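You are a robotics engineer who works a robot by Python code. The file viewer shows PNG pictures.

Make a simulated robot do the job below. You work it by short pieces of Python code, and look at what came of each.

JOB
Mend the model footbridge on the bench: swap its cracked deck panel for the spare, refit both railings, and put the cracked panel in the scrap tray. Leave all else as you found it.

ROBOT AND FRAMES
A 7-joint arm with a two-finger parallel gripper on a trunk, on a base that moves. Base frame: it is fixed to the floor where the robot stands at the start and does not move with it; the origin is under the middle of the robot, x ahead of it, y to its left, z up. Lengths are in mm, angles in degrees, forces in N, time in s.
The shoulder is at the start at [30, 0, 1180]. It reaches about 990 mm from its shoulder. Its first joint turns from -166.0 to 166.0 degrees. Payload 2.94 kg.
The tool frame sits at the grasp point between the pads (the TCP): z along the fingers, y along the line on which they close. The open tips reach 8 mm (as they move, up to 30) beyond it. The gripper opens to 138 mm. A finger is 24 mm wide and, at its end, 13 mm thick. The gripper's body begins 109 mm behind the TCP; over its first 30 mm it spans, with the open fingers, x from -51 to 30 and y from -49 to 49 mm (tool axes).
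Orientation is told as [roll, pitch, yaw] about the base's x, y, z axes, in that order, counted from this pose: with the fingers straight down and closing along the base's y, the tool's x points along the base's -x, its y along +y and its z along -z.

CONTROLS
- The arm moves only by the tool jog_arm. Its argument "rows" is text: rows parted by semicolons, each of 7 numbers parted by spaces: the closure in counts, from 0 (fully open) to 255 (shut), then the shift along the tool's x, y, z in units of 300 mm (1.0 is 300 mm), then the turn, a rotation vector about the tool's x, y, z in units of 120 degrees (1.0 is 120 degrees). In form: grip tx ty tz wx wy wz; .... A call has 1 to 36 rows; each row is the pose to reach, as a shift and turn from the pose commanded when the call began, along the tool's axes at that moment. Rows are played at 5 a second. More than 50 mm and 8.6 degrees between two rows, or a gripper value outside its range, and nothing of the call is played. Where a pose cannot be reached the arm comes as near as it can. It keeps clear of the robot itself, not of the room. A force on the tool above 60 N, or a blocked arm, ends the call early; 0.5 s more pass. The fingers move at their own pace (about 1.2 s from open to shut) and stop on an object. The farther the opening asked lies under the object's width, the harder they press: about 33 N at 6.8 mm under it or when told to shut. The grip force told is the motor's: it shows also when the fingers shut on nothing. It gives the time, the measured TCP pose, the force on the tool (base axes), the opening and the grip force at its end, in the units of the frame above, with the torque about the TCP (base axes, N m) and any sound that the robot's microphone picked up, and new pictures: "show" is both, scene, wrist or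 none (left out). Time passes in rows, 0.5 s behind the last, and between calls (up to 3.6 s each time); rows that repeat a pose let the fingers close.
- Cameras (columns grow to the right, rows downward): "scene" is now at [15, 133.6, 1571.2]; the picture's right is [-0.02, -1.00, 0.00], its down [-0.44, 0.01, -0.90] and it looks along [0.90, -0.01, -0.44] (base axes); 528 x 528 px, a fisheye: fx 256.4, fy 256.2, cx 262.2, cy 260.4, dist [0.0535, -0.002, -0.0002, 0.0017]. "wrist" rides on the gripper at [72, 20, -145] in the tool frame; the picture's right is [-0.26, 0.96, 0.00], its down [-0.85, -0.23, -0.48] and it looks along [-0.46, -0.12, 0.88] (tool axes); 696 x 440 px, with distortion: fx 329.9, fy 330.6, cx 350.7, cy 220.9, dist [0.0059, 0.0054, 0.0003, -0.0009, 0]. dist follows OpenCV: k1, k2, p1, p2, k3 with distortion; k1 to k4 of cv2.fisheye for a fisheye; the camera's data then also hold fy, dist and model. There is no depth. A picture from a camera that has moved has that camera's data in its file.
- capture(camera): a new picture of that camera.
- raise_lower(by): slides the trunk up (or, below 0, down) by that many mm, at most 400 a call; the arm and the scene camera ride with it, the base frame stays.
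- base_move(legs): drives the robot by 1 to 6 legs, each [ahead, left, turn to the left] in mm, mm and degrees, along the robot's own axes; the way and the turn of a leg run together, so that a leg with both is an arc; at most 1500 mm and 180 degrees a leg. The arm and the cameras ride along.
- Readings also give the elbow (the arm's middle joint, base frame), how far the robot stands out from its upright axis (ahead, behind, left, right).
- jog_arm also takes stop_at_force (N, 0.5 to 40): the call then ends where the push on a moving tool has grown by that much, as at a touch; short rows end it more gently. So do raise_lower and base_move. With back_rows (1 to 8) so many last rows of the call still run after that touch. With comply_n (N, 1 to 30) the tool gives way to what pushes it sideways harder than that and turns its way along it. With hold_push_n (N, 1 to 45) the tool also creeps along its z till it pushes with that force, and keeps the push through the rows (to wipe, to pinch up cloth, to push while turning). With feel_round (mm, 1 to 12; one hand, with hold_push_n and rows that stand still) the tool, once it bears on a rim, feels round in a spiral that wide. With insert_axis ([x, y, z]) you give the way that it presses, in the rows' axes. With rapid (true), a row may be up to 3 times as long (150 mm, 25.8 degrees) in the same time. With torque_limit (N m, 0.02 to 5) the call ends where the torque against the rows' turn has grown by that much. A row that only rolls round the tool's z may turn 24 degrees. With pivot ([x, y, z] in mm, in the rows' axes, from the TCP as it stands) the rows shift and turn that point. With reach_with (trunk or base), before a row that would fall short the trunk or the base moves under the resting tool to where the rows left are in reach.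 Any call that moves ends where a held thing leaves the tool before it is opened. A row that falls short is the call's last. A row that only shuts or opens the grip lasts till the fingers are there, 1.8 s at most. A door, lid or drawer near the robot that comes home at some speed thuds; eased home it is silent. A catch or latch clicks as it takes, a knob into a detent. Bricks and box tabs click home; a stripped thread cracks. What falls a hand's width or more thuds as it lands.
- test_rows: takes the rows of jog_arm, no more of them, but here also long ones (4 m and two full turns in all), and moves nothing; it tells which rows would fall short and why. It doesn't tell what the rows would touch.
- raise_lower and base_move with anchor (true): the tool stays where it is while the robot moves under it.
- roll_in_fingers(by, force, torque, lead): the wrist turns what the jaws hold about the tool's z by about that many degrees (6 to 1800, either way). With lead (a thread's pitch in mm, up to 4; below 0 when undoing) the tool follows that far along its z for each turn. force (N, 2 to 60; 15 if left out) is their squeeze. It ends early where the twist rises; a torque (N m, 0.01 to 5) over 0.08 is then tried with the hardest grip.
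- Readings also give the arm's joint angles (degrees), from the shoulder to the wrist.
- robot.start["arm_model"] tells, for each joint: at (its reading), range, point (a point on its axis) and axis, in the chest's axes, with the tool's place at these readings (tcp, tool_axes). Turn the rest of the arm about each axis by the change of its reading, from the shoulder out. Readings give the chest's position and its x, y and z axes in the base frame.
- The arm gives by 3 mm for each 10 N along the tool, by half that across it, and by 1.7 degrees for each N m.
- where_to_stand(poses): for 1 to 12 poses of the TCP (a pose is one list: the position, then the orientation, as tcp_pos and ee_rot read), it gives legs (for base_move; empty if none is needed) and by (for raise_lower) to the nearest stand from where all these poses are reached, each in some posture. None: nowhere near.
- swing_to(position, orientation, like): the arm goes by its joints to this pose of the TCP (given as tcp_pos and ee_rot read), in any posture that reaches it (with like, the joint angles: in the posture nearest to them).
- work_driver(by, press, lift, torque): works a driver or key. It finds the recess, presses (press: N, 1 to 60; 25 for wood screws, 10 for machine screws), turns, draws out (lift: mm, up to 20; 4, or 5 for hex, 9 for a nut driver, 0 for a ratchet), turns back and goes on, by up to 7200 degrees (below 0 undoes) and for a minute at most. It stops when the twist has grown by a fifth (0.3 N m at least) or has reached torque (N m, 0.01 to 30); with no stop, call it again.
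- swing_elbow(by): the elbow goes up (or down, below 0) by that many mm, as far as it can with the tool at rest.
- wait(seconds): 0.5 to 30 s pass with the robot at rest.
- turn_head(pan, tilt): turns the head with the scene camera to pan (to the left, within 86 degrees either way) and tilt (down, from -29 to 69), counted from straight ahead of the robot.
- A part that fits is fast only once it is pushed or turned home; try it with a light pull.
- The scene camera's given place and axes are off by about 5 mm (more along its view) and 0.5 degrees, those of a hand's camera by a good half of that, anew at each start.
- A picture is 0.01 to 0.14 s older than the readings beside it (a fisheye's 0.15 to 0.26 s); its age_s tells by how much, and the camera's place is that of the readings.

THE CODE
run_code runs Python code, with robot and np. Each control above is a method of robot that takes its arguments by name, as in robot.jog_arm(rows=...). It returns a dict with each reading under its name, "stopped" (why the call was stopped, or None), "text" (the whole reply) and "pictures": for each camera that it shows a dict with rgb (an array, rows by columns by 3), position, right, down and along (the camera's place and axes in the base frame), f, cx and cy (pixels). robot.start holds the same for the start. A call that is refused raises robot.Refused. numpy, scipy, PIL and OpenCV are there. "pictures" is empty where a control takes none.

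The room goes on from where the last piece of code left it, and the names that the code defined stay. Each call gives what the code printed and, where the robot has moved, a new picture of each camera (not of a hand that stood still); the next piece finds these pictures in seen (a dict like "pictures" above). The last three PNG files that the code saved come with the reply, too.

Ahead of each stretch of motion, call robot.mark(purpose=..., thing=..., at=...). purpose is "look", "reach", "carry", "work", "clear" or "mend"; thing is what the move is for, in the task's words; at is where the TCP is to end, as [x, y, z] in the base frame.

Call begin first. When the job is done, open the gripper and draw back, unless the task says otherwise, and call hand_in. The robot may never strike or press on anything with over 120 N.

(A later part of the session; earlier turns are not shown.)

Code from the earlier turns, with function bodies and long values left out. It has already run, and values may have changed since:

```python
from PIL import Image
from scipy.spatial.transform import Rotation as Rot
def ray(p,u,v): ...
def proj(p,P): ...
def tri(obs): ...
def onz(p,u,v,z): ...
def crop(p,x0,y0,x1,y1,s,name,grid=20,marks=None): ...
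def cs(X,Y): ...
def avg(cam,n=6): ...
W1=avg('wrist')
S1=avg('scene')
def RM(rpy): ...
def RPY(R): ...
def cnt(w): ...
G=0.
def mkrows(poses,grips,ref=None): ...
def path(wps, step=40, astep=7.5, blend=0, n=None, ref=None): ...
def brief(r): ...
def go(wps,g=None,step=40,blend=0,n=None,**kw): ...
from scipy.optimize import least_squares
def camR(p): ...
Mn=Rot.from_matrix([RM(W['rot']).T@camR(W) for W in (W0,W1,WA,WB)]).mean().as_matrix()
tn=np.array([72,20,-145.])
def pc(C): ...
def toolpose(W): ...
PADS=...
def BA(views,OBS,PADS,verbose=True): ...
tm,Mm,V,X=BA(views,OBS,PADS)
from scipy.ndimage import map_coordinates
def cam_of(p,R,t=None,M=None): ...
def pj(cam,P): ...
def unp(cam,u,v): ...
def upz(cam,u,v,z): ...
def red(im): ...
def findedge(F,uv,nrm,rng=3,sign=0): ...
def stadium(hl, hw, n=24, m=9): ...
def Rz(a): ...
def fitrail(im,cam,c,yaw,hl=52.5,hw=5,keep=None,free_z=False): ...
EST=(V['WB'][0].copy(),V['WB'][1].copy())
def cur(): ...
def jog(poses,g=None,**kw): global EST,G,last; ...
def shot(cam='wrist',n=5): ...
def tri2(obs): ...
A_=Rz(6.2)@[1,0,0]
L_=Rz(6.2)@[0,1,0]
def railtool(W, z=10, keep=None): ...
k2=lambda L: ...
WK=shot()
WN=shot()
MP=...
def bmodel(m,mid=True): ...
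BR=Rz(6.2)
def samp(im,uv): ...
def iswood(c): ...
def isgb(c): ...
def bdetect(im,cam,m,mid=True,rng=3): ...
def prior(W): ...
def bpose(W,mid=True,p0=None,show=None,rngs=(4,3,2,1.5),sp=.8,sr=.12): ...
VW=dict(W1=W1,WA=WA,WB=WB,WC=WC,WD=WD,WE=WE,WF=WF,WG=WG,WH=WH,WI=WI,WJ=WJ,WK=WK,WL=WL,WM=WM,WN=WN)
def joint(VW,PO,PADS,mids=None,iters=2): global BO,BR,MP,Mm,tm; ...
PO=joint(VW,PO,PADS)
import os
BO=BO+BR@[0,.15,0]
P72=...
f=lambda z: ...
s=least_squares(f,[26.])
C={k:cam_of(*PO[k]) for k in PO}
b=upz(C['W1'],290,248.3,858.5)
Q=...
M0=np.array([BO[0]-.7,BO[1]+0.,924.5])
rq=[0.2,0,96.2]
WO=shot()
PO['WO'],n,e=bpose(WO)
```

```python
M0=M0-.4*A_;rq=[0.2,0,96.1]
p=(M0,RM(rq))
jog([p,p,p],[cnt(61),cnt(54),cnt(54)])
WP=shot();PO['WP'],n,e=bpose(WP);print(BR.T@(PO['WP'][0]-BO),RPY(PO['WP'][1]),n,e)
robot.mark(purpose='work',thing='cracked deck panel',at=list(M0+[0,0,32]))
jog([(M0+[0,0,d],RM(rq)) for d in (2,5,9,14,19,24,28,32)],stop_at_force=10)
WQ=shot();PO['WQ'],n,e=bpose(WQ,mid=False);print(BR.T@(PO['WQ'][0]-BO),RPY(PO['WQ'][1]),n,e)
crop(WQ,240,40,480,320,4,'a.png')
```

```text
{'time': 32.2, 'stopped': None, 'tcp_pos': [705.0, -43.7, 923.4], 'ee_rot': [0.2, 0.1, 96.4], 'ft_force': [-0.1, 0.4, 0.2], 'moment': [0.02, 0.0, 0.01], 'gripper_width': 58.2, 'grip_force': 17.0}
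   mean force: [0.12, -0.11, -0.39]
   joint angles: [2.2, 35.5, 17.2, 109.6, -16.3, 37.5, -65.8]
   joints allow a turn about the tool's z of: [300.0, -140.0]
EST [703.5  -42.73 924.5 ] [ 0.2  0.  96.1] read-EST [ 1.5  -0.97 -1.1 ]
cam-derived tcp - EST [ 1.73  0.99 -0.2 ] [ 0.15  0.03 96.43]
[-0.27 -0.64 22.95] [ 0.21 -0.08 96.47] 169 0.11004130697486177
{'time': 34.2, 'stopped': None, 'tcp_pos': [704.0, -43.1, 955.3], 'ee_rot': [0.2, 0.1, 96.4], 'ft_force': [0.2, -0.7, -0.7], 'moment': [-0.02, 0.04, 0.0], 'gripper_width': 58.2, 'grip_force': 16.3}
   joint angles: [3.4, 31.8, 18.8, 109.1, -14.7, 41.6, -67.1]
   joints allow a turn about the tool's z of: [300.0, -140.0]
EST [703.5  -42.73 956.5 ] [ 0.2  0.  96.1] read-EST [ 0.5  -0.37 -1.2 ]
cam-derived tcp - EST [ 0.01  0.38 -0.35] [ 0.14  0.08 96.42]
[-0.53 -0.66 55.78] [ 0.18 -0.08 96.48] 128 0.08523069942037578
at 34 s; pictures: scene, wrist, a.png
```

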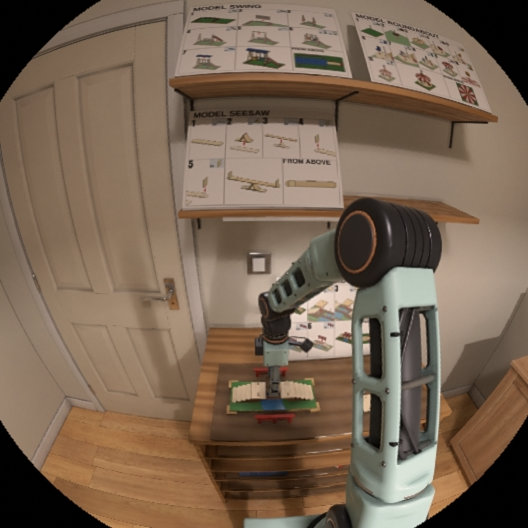

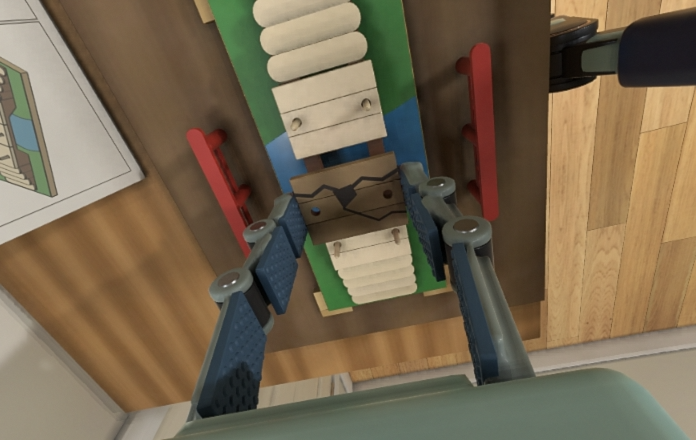

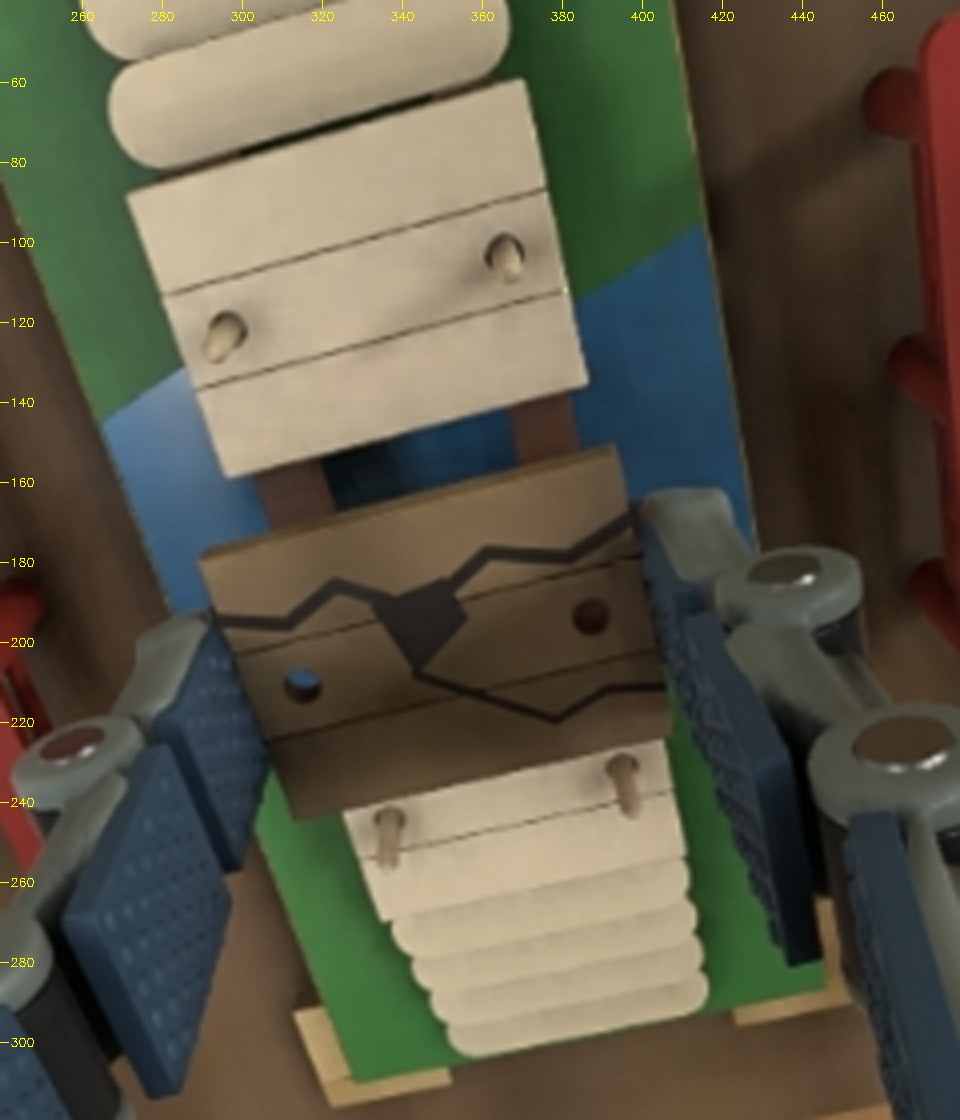

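```python
TR=np.array([803.5,-467.5,893.])
robot.mark(purpose='carry',thing='cracked deck panel to scrap tray',at=list(TR))
ps=path([([712,-130,972],[0,0,78]),([795,-440,962],[0,0,10]),([TR[0],TR[1],950],[0,0,6.4]),([TR[0],TR[1],918],[0,0,6.4])],step=38,blend=25)
print(len(ps),robot.test_rows(rows=mkrows(ps,[G]*len(ps)))['text'])
jog(ps)
WR=shot()
CR=cam_of(*prior(WR))
Q=np.array([upz(C['W1'],*uv,876.5) for uv in [(229.5,270.3),(332,245.2),(353.7,307),(261,327.5)]])
crop(WR,150,20,560,380,2.5,'a.png',marks=pj(CR,Q))
```

```text
14 every row is in reach
{'time': 37.6, 'stopped': None, 'tcp_pos': [805.1, -468.6, 915.6], 'ee_rot': [-0.1, -0.3, 6.7], 'ft_force': [0.1, -1.0, -0.1], 'moment': [0.01, -0.01, 0.02], 'gripper_width': 58.2, 'grip_force': 16.3}
   joint angles: [31.0, 53.7, -4.2, 72.3, 4.4, 53.9, -37.1]
   joints allow a turn about the tool's z of: [240.0, -160.0]
EST [ 803.5 -467.5  918. ] [0.  0.  6.4] read-EST [ 1.6 -1.1 -2.4]
cam-derived tcp - EST [ 0.55  0.48 -0.78] [-0.04 -0.24  6.67]
at 38 s; pictures: scene, wrist, a.png
```

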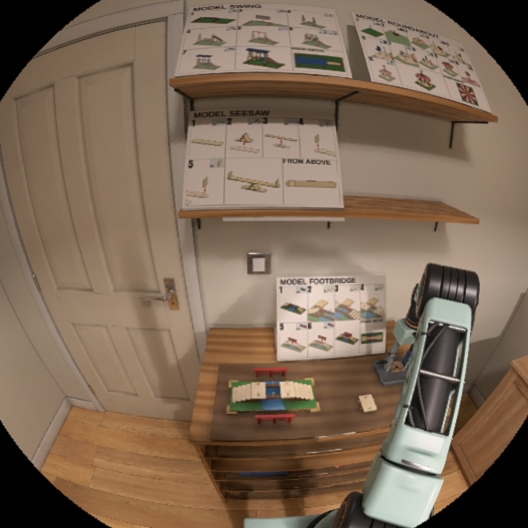

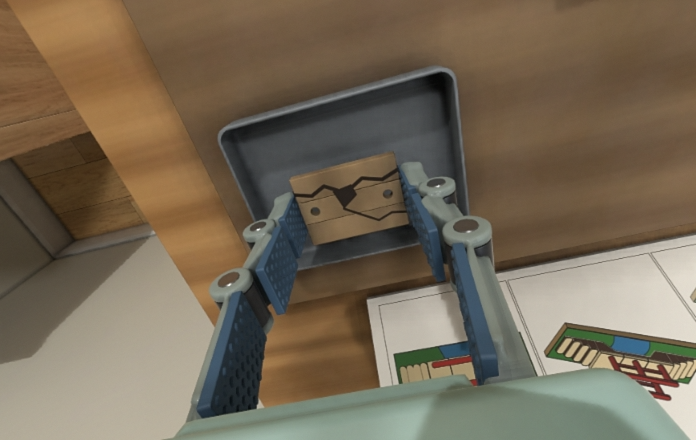

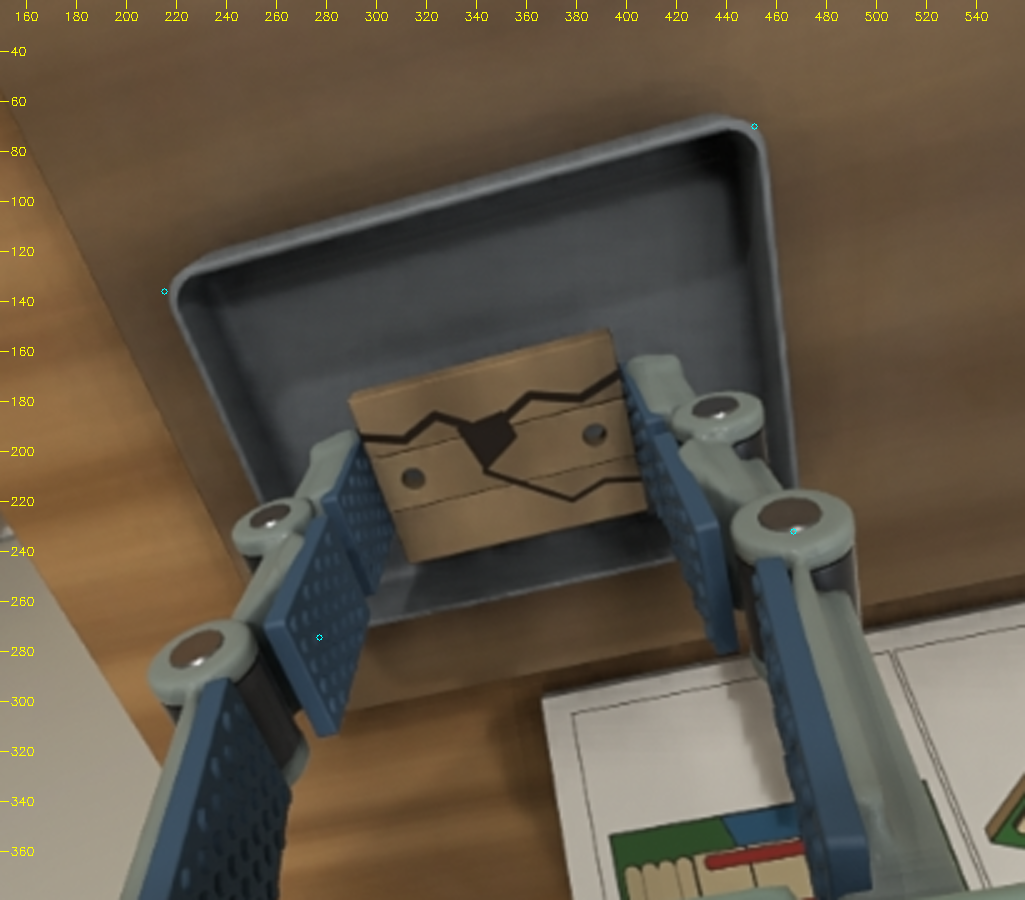

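```python
rt=[0,0,6.4]
jog([(np.r_[TR[:2],z],RM(rt)) for z in (912,906,901,897,895,893.5,892.2,891,890,889,888)],stop_at_force=2.5)
```

```text
{'time': 39.7, 'stopped': "stopped in row 7: the force on the tool changed by as much as was asked; the commanded pose now lies on the row's line, as far along as the tool got", 'tcp_pos': [805.6, -467.3, 894.3], 'ee_rot': [-0.1, -0.2, 6.7], 'ft_force': [0.2, 0.4, 0.4], 'moment': [0.02, 0.0, 0.02], 'gripper_width': 58.2, 'grip_force': 16.4}
   joint angles: [31.1, 55.9, -4.0, 71.9, 4.4, 52.1, -37.1]
   joints allow a turn about the tool's z of: [240.0, -160.0]
   stopped in row 7: the force on the tool changed by as much as was asked; the commanded pose now lies on the row's line, as far along as the tool got
EST from reading
EST [ 805.6 -467.3  894.3] [0.  0.  6.4] read-EST [0. 0. 0.]
at 40 s; pictures: scene, wrist
```

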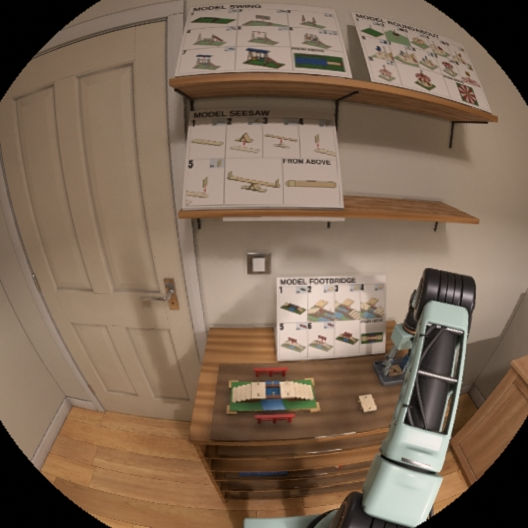

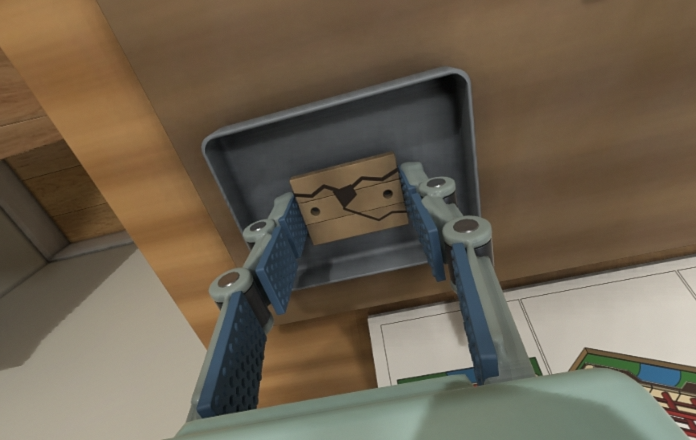

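```python
EST=(np.array([804.6,-467.4,894.5]),EST[1])
robot.mark(purpose='clear',thing='cracked deck panel',at=[804.6,-467.4,930])
p0=EST[0].copy()
jog([(p0+[0,0,d],RM(rt)) for d in (0,0,1,8,22,36)],[cnt(62)]+[cnt(70)]*5)
WS=shot()
SP=np.array([676.4,-338.75,894.6])
robot.mark(purpose='reach',thing='spare deck panel',at=list(SP))
go([([780,-443,950],[0,0,22]),([690,-352,948],[0.1,0,88]),([SP[0]-.7,SP[1],930],[0.1,0,96.0])],step=38,blend=20)
WT=shot()
crop(WS,180,40,520,320,3,'a.png')
crop(WT,260,100,460,280,5,'b.png',grid=10)
```

```text
{'time': 42.2, 'stopped': None, 'tcp_pos': [804.7, -467.5, 930.8], 'ee_rot': [-0.1, -0.3, 6.7], 'ft_force': [-0.4, -0.1, -1.0], 'moment': [-0.03, 0.0, 0.0], 'gripper_width': 69.8, 'grip_force': 0.2}
   joint angles: [31.0, 52.4, -4.1, 72.3, 4.2, 55.3, -37.0]
   joints allow a turn about the tool's z of: [240.0, -160.0]
EST [ 804.6 -467.4  930.5] [0.  0.  6.4] read-EST [ 0.1 -0.1  0.3]
cam-derived tcp - EST [-0.52  0.33 -0.11] [-0.08 -0.29  6.71]
{'time': 45.4, 'stopped': None, 'tcp_pos': [674.6, -337.8, 929.5], 'ee_rot': [-0.1, -0.1, 96.0], 'ft_force': [-0.5, 1.1, -0.5], 'moment': [-0.05, -0.02, -0.01], 'gripper_width': 69.8, 'grip_force': 0.1}
   joint angles: [40.6, 32.3, 17.0, 114.2, -15.3, 35.6, -104.0]
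   joints allow a turn about the tool's z of: [340.0, -110.0]
EST [ 675.7  -338.75  930.  ] [ 0.1  0.  96. ] read-EST [-1.1   0.95 -0.5 ]
cam-derived tcp - EST [-2.01  0.82  0.05] [-0.11 -0.09 96.1 ]
at 45 s; pictures: scene, wrist, a.png, b.png
```

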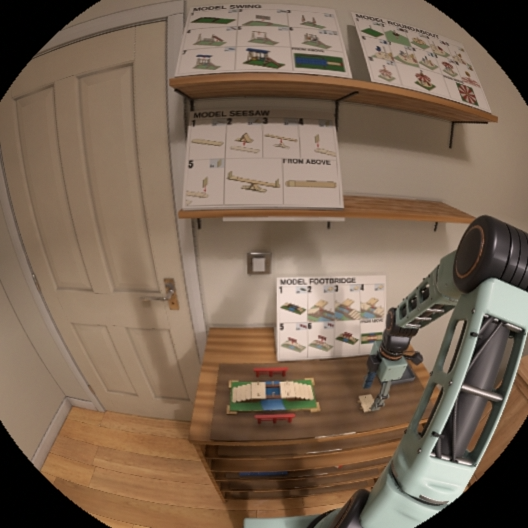

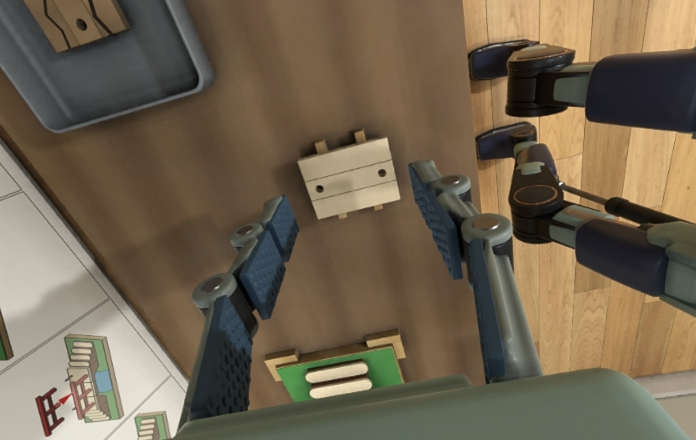

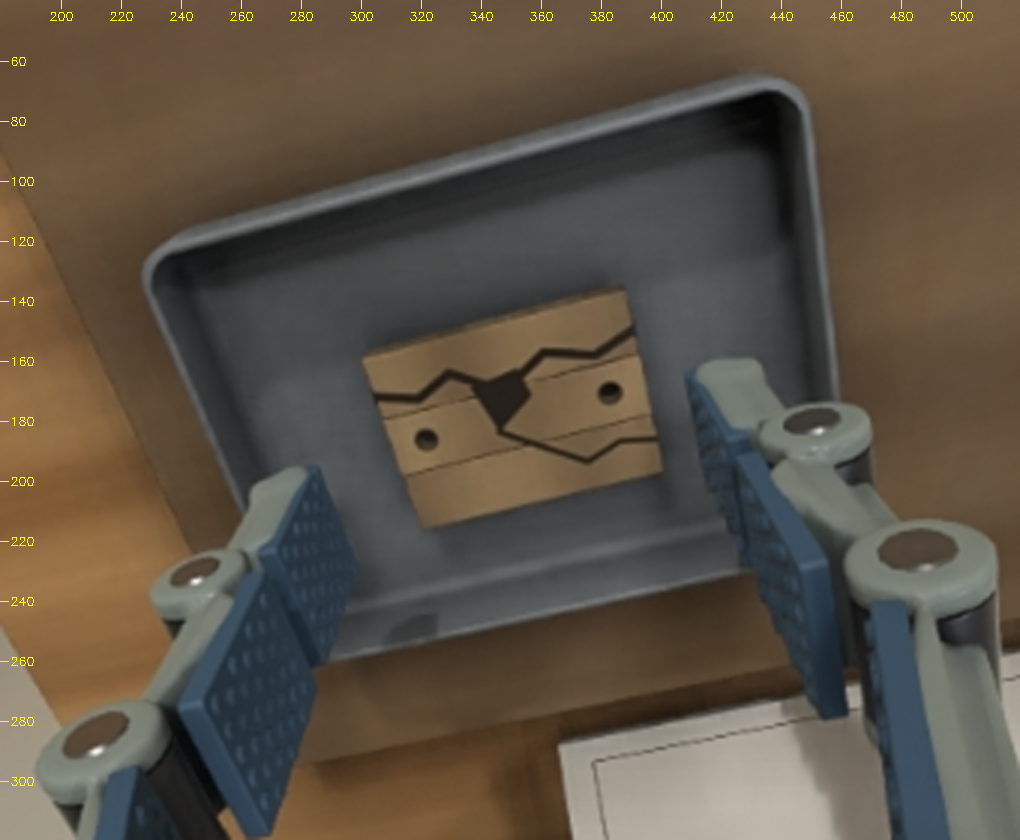

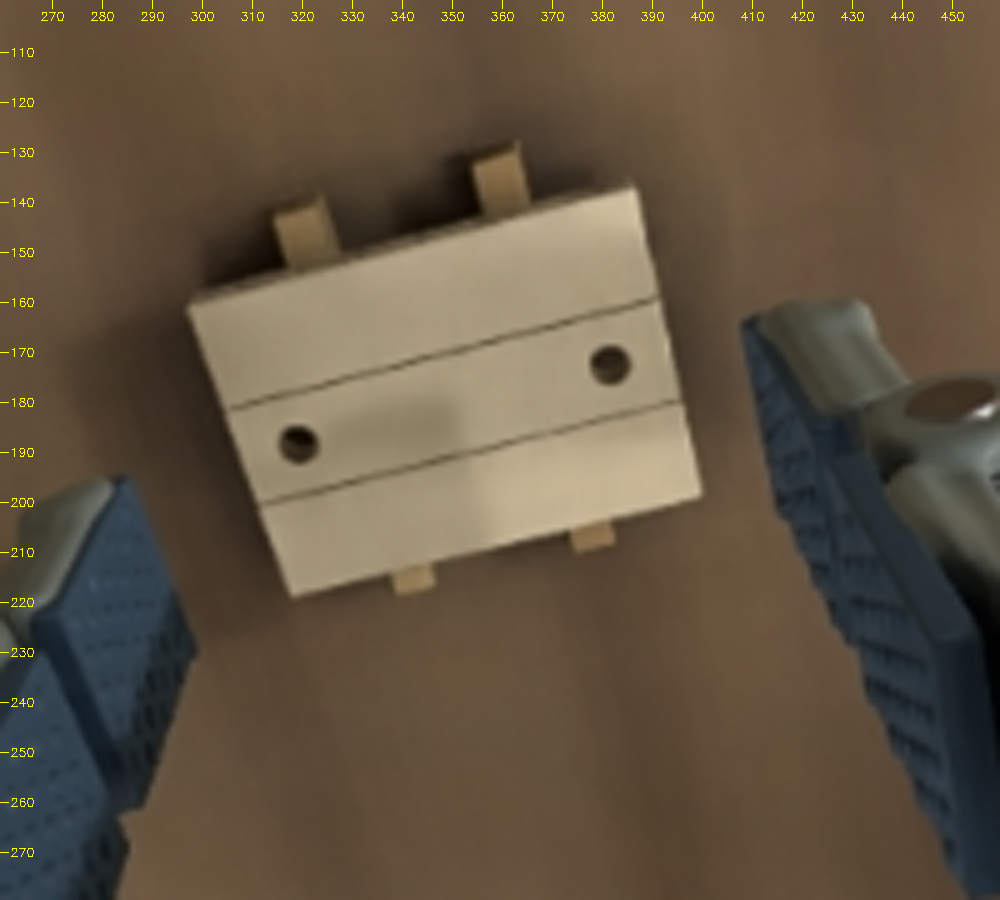

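```python
def fitpanel(im,cam,x0,free=(0,1,2,5),edges=True,show=None):
    # x = centre xyz, roll(about across), pitch(about along), yaw ; returns refined x
    im=im.astype(float);gray=im.mean(2);x=np.array(x0,float);fr=list(free)
    P=[];N=[];K=[]
    for sg in(-1,1):
        for a in np.linspace(-24,24,14): P.append([a,sg*MP['pl'],0]);N.append([0,sg,0]);K.append('v')
        for t in np.linspace(0,2*np.pi,16,endpoint=False): P.append([sg*21.1+2.7*np.cos(t),2.7*np.sin(t),0]);N.append([np.cos(t),np.sin(t),0]);K.append('h')
        if edges:
            for l in np.linspace(14,19.5,4):
                for s2 in(-1,1): P.append([sg*MP['La'],s2*l,0]);N.append([sg,0,0]);K.append('e')
    P=np.array(P);N=np.array(N,float);K=np.array(K)
    def tf(x): R=Rot.from_euler('xyz',x[3:6],degrees=True).as_matrix();return R,x[:3]
    for rng in(3,2,1.5,1.5):
        R,t=tf(x);Pw=P@R.T+t;Nw=N@R.T;uv=pj(cam,Pw);T=pj(cam,Pw+np.cross(R[:,2],Nw)*.1)-uv;nr=np.c_[T[:,1],-T[:,0]];nr/=np.linalg.norm(nr,axis=1)[:,None]
        nr*=np.sign((nr*(pj(cam,Pw+Nw*.1)-uv)).sum(1))[:,None];E=uv.copy();ok=np.ones(len(P),bool)
        i=K=='v';s=np.arange(-rng-2,rng+2.01,.25);pts=uv[i][:,None]+s[None,:,None]*nr[i][:,None]
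        pr=map_coordinates(gray,[pts[...,1],pts[...,0]],order=1);val=(np.minimum(pr[:,:-16],pr[:,16:])-pr[:,8:-8]);j=val.argmax(1);o=[]
        for q in range(len(j)):
            c=j[q]+8;w=pr[q,c-8:c+9];w=np.maximum(np.linspace(w[0],w[-1],17)-w,0)**2;o.append((w*s[c-8:c+9]).sum()/max(w.sum(),1e-6))
        E[i]=uv[i]+np.array(o)[:,None]*nr[i];ok[i]=val.max(1)>3
        i=K=='h';E[i],st=findedge(im[...,0],uv[i],nr[i],rng,1);ok[i]=st>6
        i=K=='e'
        if i.any(): E[i],st=findedge(im[...,0],uv[i],nr[i],rng,-1);ok[i]=st>10
        def res(y):
            z=x.copy();z[fr]=y[:-1];R,t=tf(z);return ((pj(cam,(P+N*(K=='h')[:,None]*y[-1])@R.T+t)-E)*nr).sum(1)[ok]
        s=least_squares(res,np.r_[x[fr],0],loss='cauchy',f_scale=.3);x[fr]=s.x[:-1]
    if show: crop(im.astype(np.uint8),270,120,440,270,6,show,marks=E[ok])
    return x,round(float(np.median(np.abs(s.fun))),2),int(ok.sum()),round(2.7+s.x[-1],2)
CT=cam_of(*prior(WT));print(prior(WT)[0],RPY(prior(WT)[1]))
a=upz(CT,319.2,188.2,871.6);b=upz(CT,381.5,172.3,871.6);print((a+b)/2,np.linalg.norm(a-b))
print(tri2([(CT,319.2,188.2),(C['W1'],387.1,195.9),(C['WA'],108.3,43.2)]))
print(fitpanel(WT['rgb'],CT,[*((a+b)/2),0,0,6.2],show='a.png'))
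print(fitpanel(WT['rgb'],CT,[*((a+b)/2),0,0,6.2],free=(0,1,5)))
CH=cam_of(np.zeros(3),RM([0,0,90]))
print('cracked in hand',fitpanel(WQ['rgb'],CH,[0,0.6,-23,0,0,0]),fitpanel(WR['rgb'],CH,[0,0.6,-23,0,0,0]))
```

```text
[ 674.15 -337.86  929.78] [-0.11 -0.1  96.05]
[ 674.85 -336.7   871.6 ] 42.35715350820593
(array([ 696.18, -335.7 ,  873.79]), [0.77, 0.89, 0.65])
(array([ 674.78, -336.9 ,  872.65,    0.  ,    0.  ,    6.23]), 0.08, 76, np.float64(2.6))
(array([ 674.85, -336.5 ,  871.6 ,    0.  ,    0.  ,    6.2 ]), 0.11, 76, np.float64(2.62))
cracked in hand (array([  0.23,   1.01, -23.51,   0.  ,   0.  ,  -0.25]), 0.11, 66, np.float64(2.74)) (array([  0.32,   1.03, -23.84,   0.  ,   0.  ,  -0.07]), 0.13, 69, np.float64(2.73))
at 45 s; pictures: a.png
```

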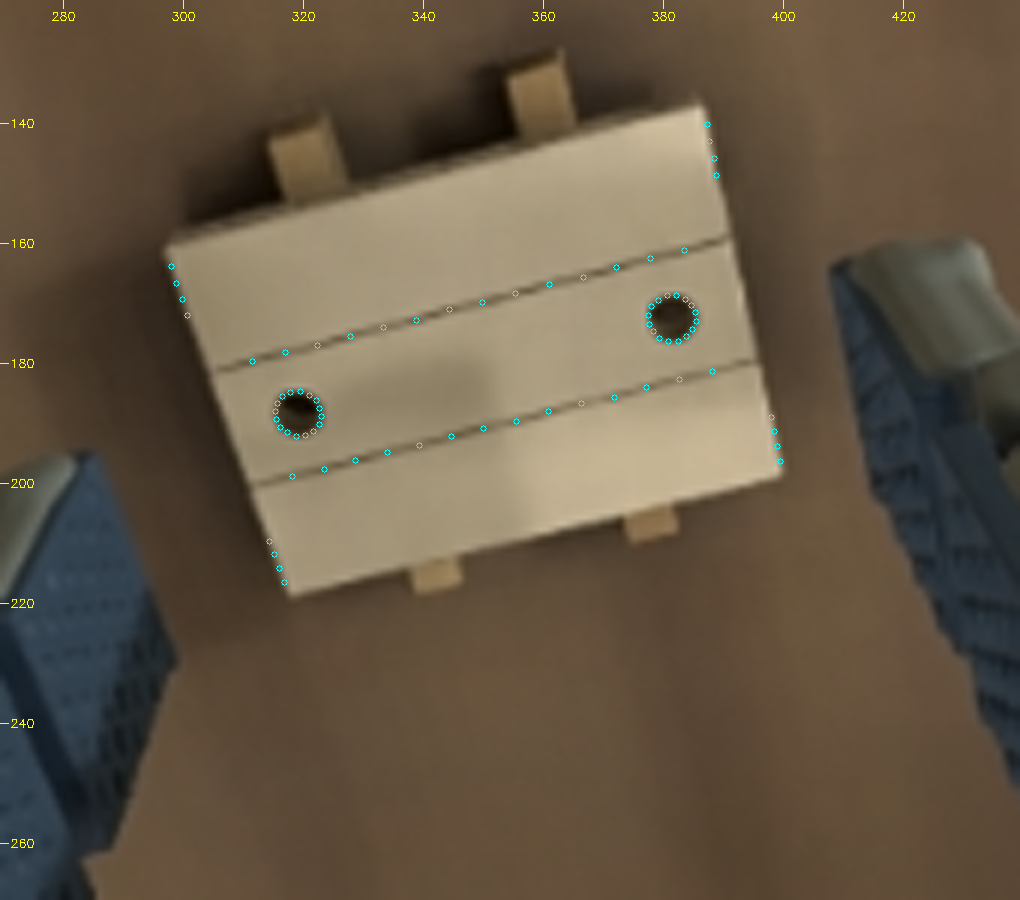

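```python
SP=np.array([676.1,-338.15,895.5]);rs=[0.15,0.05,96.1]
ps=path([(SP,rs)],step=12);p=(SP,RM(rs))
jog(ps+[p,p,p],[cnt(68)]*len(ps)+[cnt(61),cnt(53),cnt(53)])
WU=shot();print(fitpanel(WU['rgb'],CH,[0,0.6,-23,0,0,0],show='a.png'))
```

```text
{'time': 47.6, 'stopped': None, 'tcp_pos': [676.8, -338.5, 895.2], 'ee_rot': [-0.1, -0.1, 96.0], 'ft_force': [0.4, 0.6, 0.8], 'moment': [0.0, -0.02, 0.03], 'gripper_width': 57.7, 'grip_force': 19.2}
   mean force: [-0.01, 0.38, -0.03]
   joint angles: [39.0, 36.8, 15.2, 113.9, -17.3, 31.5, -102.4]
   joints allow a turn about the tool's z of: [340.0, -110.0]
EST [ 676.1  -338.15  895.5 ] [ 0.15  0.05 96.1 ] read-EST [ 0.7  -0.35 -0.3 ]
cam-derived tcp - EST [-0.59 -0.97 -1.16] [-0.07 -0.09 96.16]
(array([  0.18,   1.52, -22.18,   0.  ,   0.  ,   0.2 ]), 0.09, 76, np.float64(2.68))
at 48 s; pictures: scene, wrist, a.png
```

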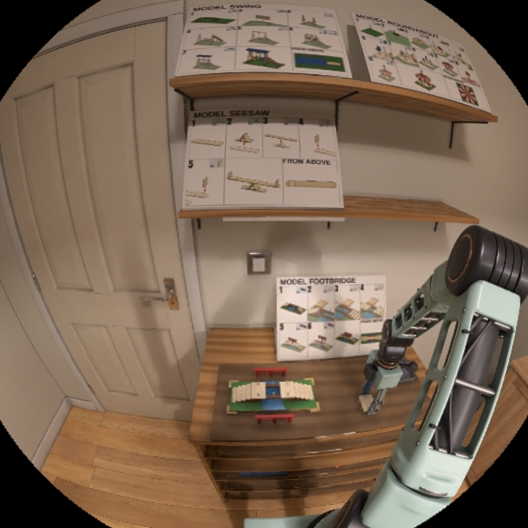

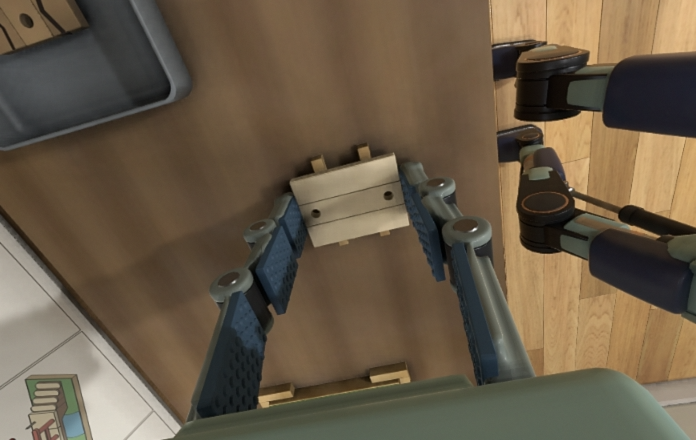

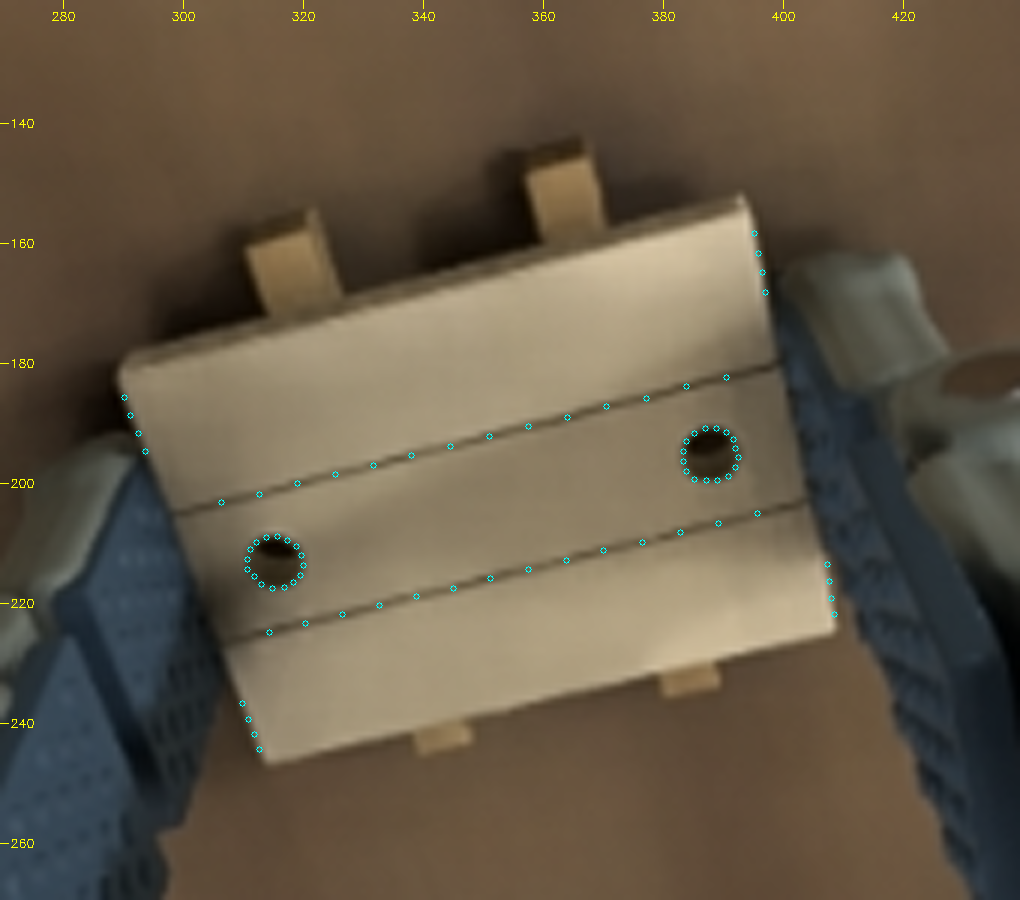

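```python
T1=BO-0.18*A_-1.4*L_+[-.2,.2,49.5]
robot.mark(purpose='carry',thing='spare deck panel',at=list(BO+[0,0,23]))
r1=[0.05,0,96.05]
go([([SP[0],SP[1],945],r1),([690,-200,968],r1),([T1[0],T1[1],968],r1),(T1,r1)],step=36,blend=18)
WV=shot()
def status(W,kind='panel',mid=False,show='a.png'):
    (p,R),n,e=bpose(W,mid=mid);cam=cam_of(p,R)
    print('tool in bridge',BR.T@(p-BO),RPY(R)-[0,0,96.19],n,round(e,2),'true-EST',p-EST[0])
    if kind=='panel':
        x=fitpanel(W['rgb'],CH,[0.2,1.5,-22.5,0,0,0])[0];print('in hand',x)
        Rh=R@RM([0,0,90]).T;c=p+Rh@x[:3];yw=RPY(R)[2]-90+x[5]-6.19
        print('panel in bridge',BR.T@(c-BO),'yaw',round(yw,2))
    crop(W,240,40,480,320,4,show)
    return p,R
pV,RV=status(WV)
```

```text
{'time': 50.3, 'stopped': None, 'tcp_pos': [704.8, -45.1, 951.6], 'ee_rot': [-0.1, -0.1, 96.0], 'ft_force': [0.8, 0.0, 0.4], 'moment': [0.0, -0.01, 0.0], 'gripper_width': 57.7, 'grip_force': 19.1}
   joint angles: [5.1, 32.7, 20.5, 109.5, -16.7, 40.7, -65.2]
   joints allow a turn about the tool's z of: [300.0, -140.0]
EST [704.37 -43.9  950.44] [ 0.05  0.   96.05] read-EST [ 0.43 -1.2   1.16]
cam-derived tcp - EST [ 0.58 -1.56  0.85] [-0.3  -0.06 96.05]
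tool in bridge [ 0.13 -2.24 49.45] [-0.04 -0.18 -0.14] 144 0.1 true-EST [ 0.61 -1.   -0.05]
in hand [  0.17   1.57 -22.43   0.     0.     0.11]
panel in bridge [ 0.33 -0.6  27.03] yaw -0.03
at 50 s; pictures: scene, wrist, a.png
```

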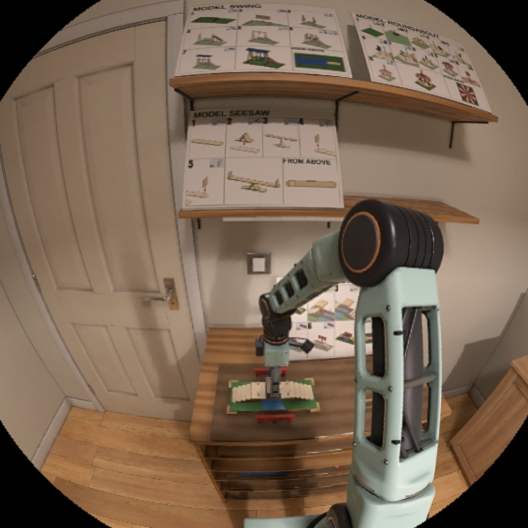

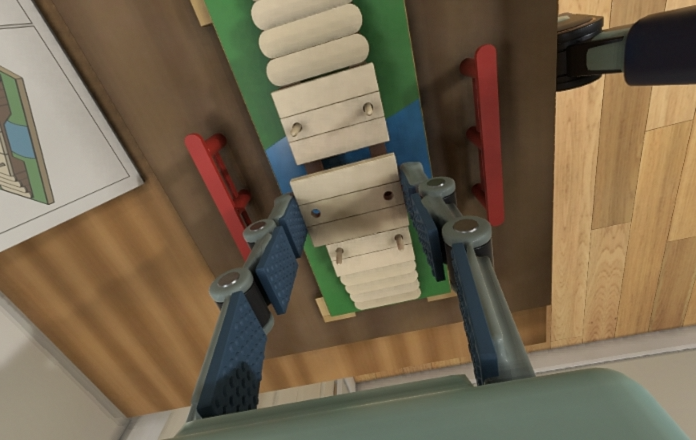

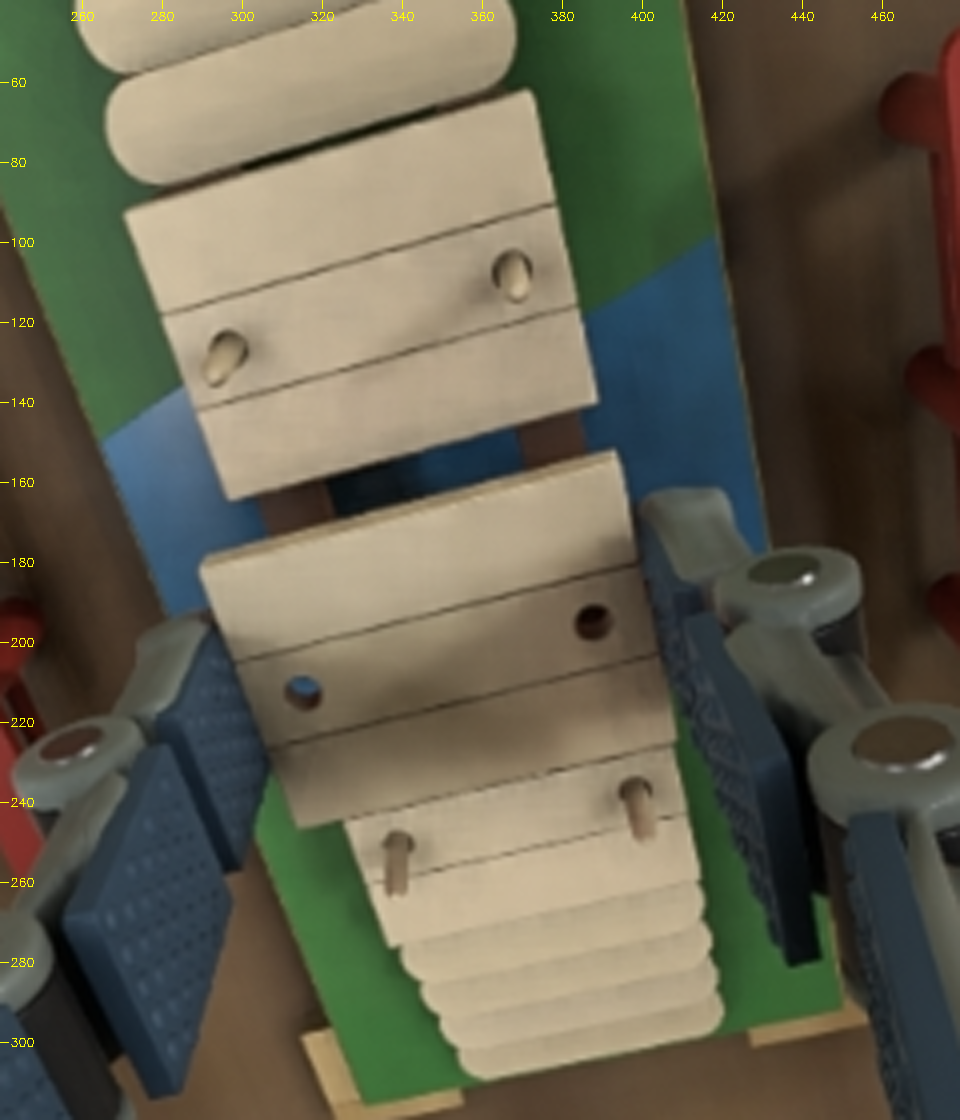

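```python
T2=EST[0]-.35*A_+.7*L_;R2=RM([0.15,0.05,96.05])
jog([(T2-[0,0,d],R2) for d in (2,4.5,6.5,8.5,11,14,17,19)],stop_at_force=4)
WW=shot();pW,RW=status(WW)
```

```text
{'time': 52.3, 'stopped': None, 'tcp_pos': [704.3, -44.6, 930.8], 'ee_rot': [-0.1, -0.1, 96.0], 'ft_force': [-0.4, 0.1, -0.6], 'moment': [-0.01, -0.04, 0.03], 'gripper_width': 57.7, 'grip_force': 19.6}
   joint angles: [4.2, 34.6, 19.6, 110.0, -17.8, 38.2, -64.2]
   joints allow a turn about the tool's z of: [300.0, -140.0]
EST [703.95 -43.24 931.44] [ 0.15  0.05 96.05] read-EST [ 0.35 -1.36 -0.64]
cam-derived tcp - EST [-0.55 -0.17  0.36] [-0.03 -0.15 96.08]
tool in bridge [-0.73 -0.91 30.97] [-0.04 -0.19 -0.11] 151 0.1 true-EST [ 0.04 -0.43  0.47]
in hand [  0.2    1.43 -22.14   0.     0.     0.06]
panel in bridge [-0.5   0.6   8.84] yaw -0.05
at 52 s; pictures: scene, wrist, a.png
```

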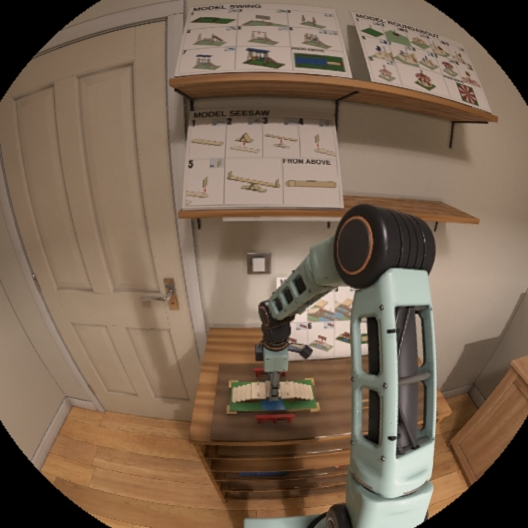

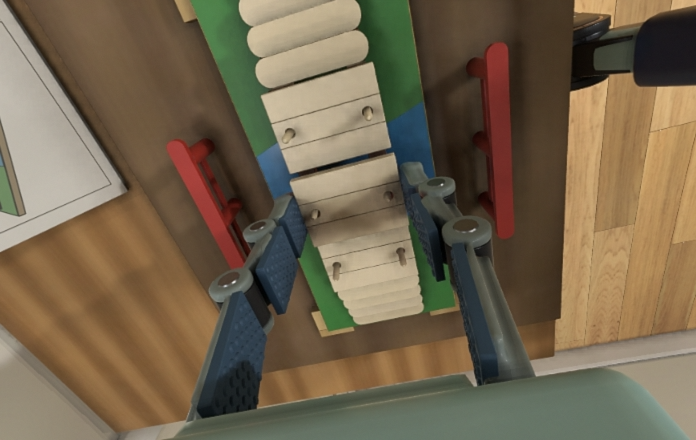

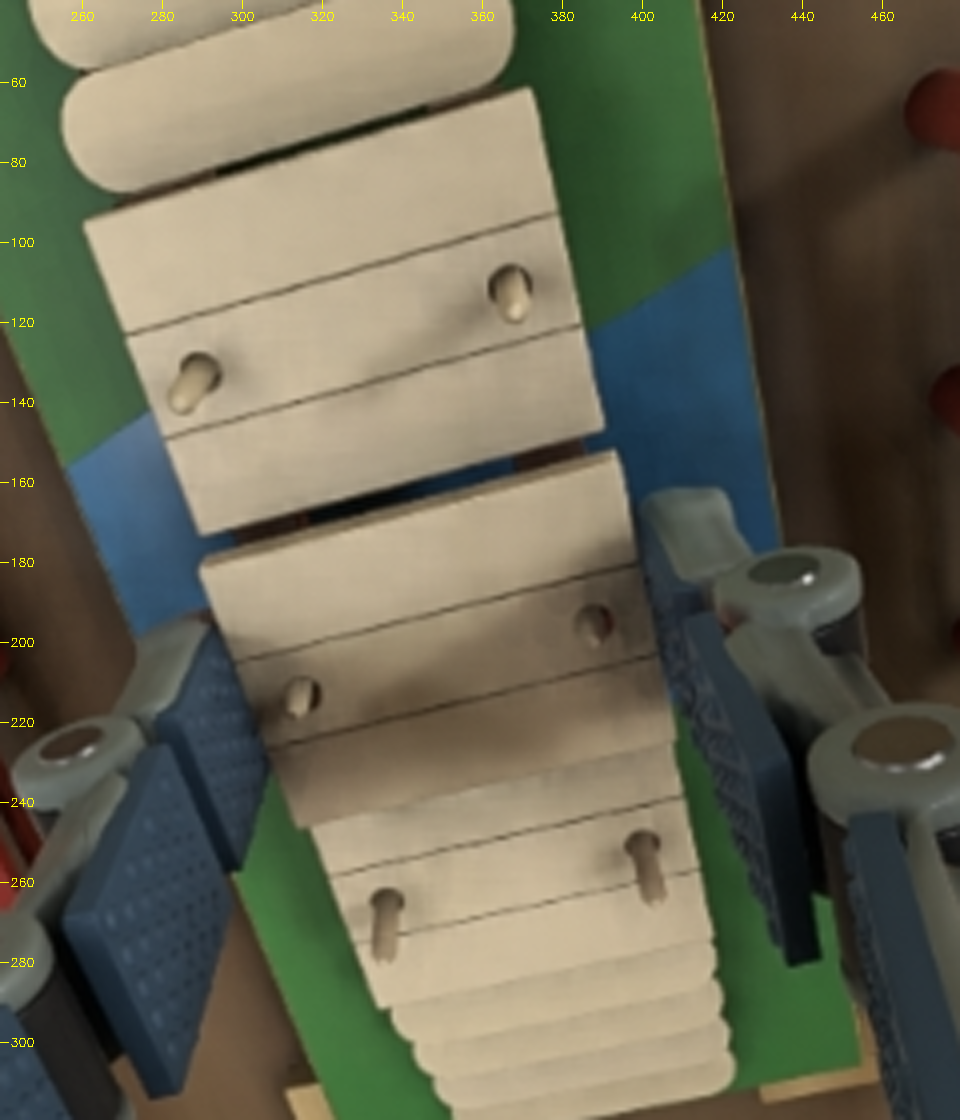

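```python
T3=EST[0]+.35*A_-.35*L_
jog([(T3-[0,0,d],R2) for d in (2,4,6,7.5,8.7,9.7,10.5,10.5,10.5)],stop_at_force=10)
WX=shot();pX,RX=status(WX)
```

```text
{'time': 54.3, 'stopped': None, 'tcp_pos': [703.9, -43.6, 921.9], 'ee_rot': [0.2, -0.2, 95.9], 'ft_force': [0.3, -2.1, 5.9], 'moment': [-0.03, 0.1, 0.02], 'gripper_width': 57.7, 'grip_force': 19.6}
   mean force: [0.19, -2.53, 5.18]
   joint angles: [3.8, 35.8, 19.2, 109.8, -18.3, 37.4, -63.8]
   joints allow a turn about the tool's z of: [300.0, -140.0]
EST [704.33 -43.55 920.94] [ 0.15  0.05 96.05] read-EST [-0.43 -0.05  0.96]
cam-derived tcp - EST [-1.37  0.24  2.76] [-0.05 -0.07 96.09]
tool in bridge [-0.41 -0.81 22.08] [ 0.12 -0.16 -0.09] 148 0.09 true-EST [-0.05  0.01  2.08]
in hand [  0.17   1.42 -22.08   0.     0.     0.05]
panel in bridge [-0.28  0.67  0.01] yaw -0.04
at 54 s; pictures: scene, wrist, a.png
```

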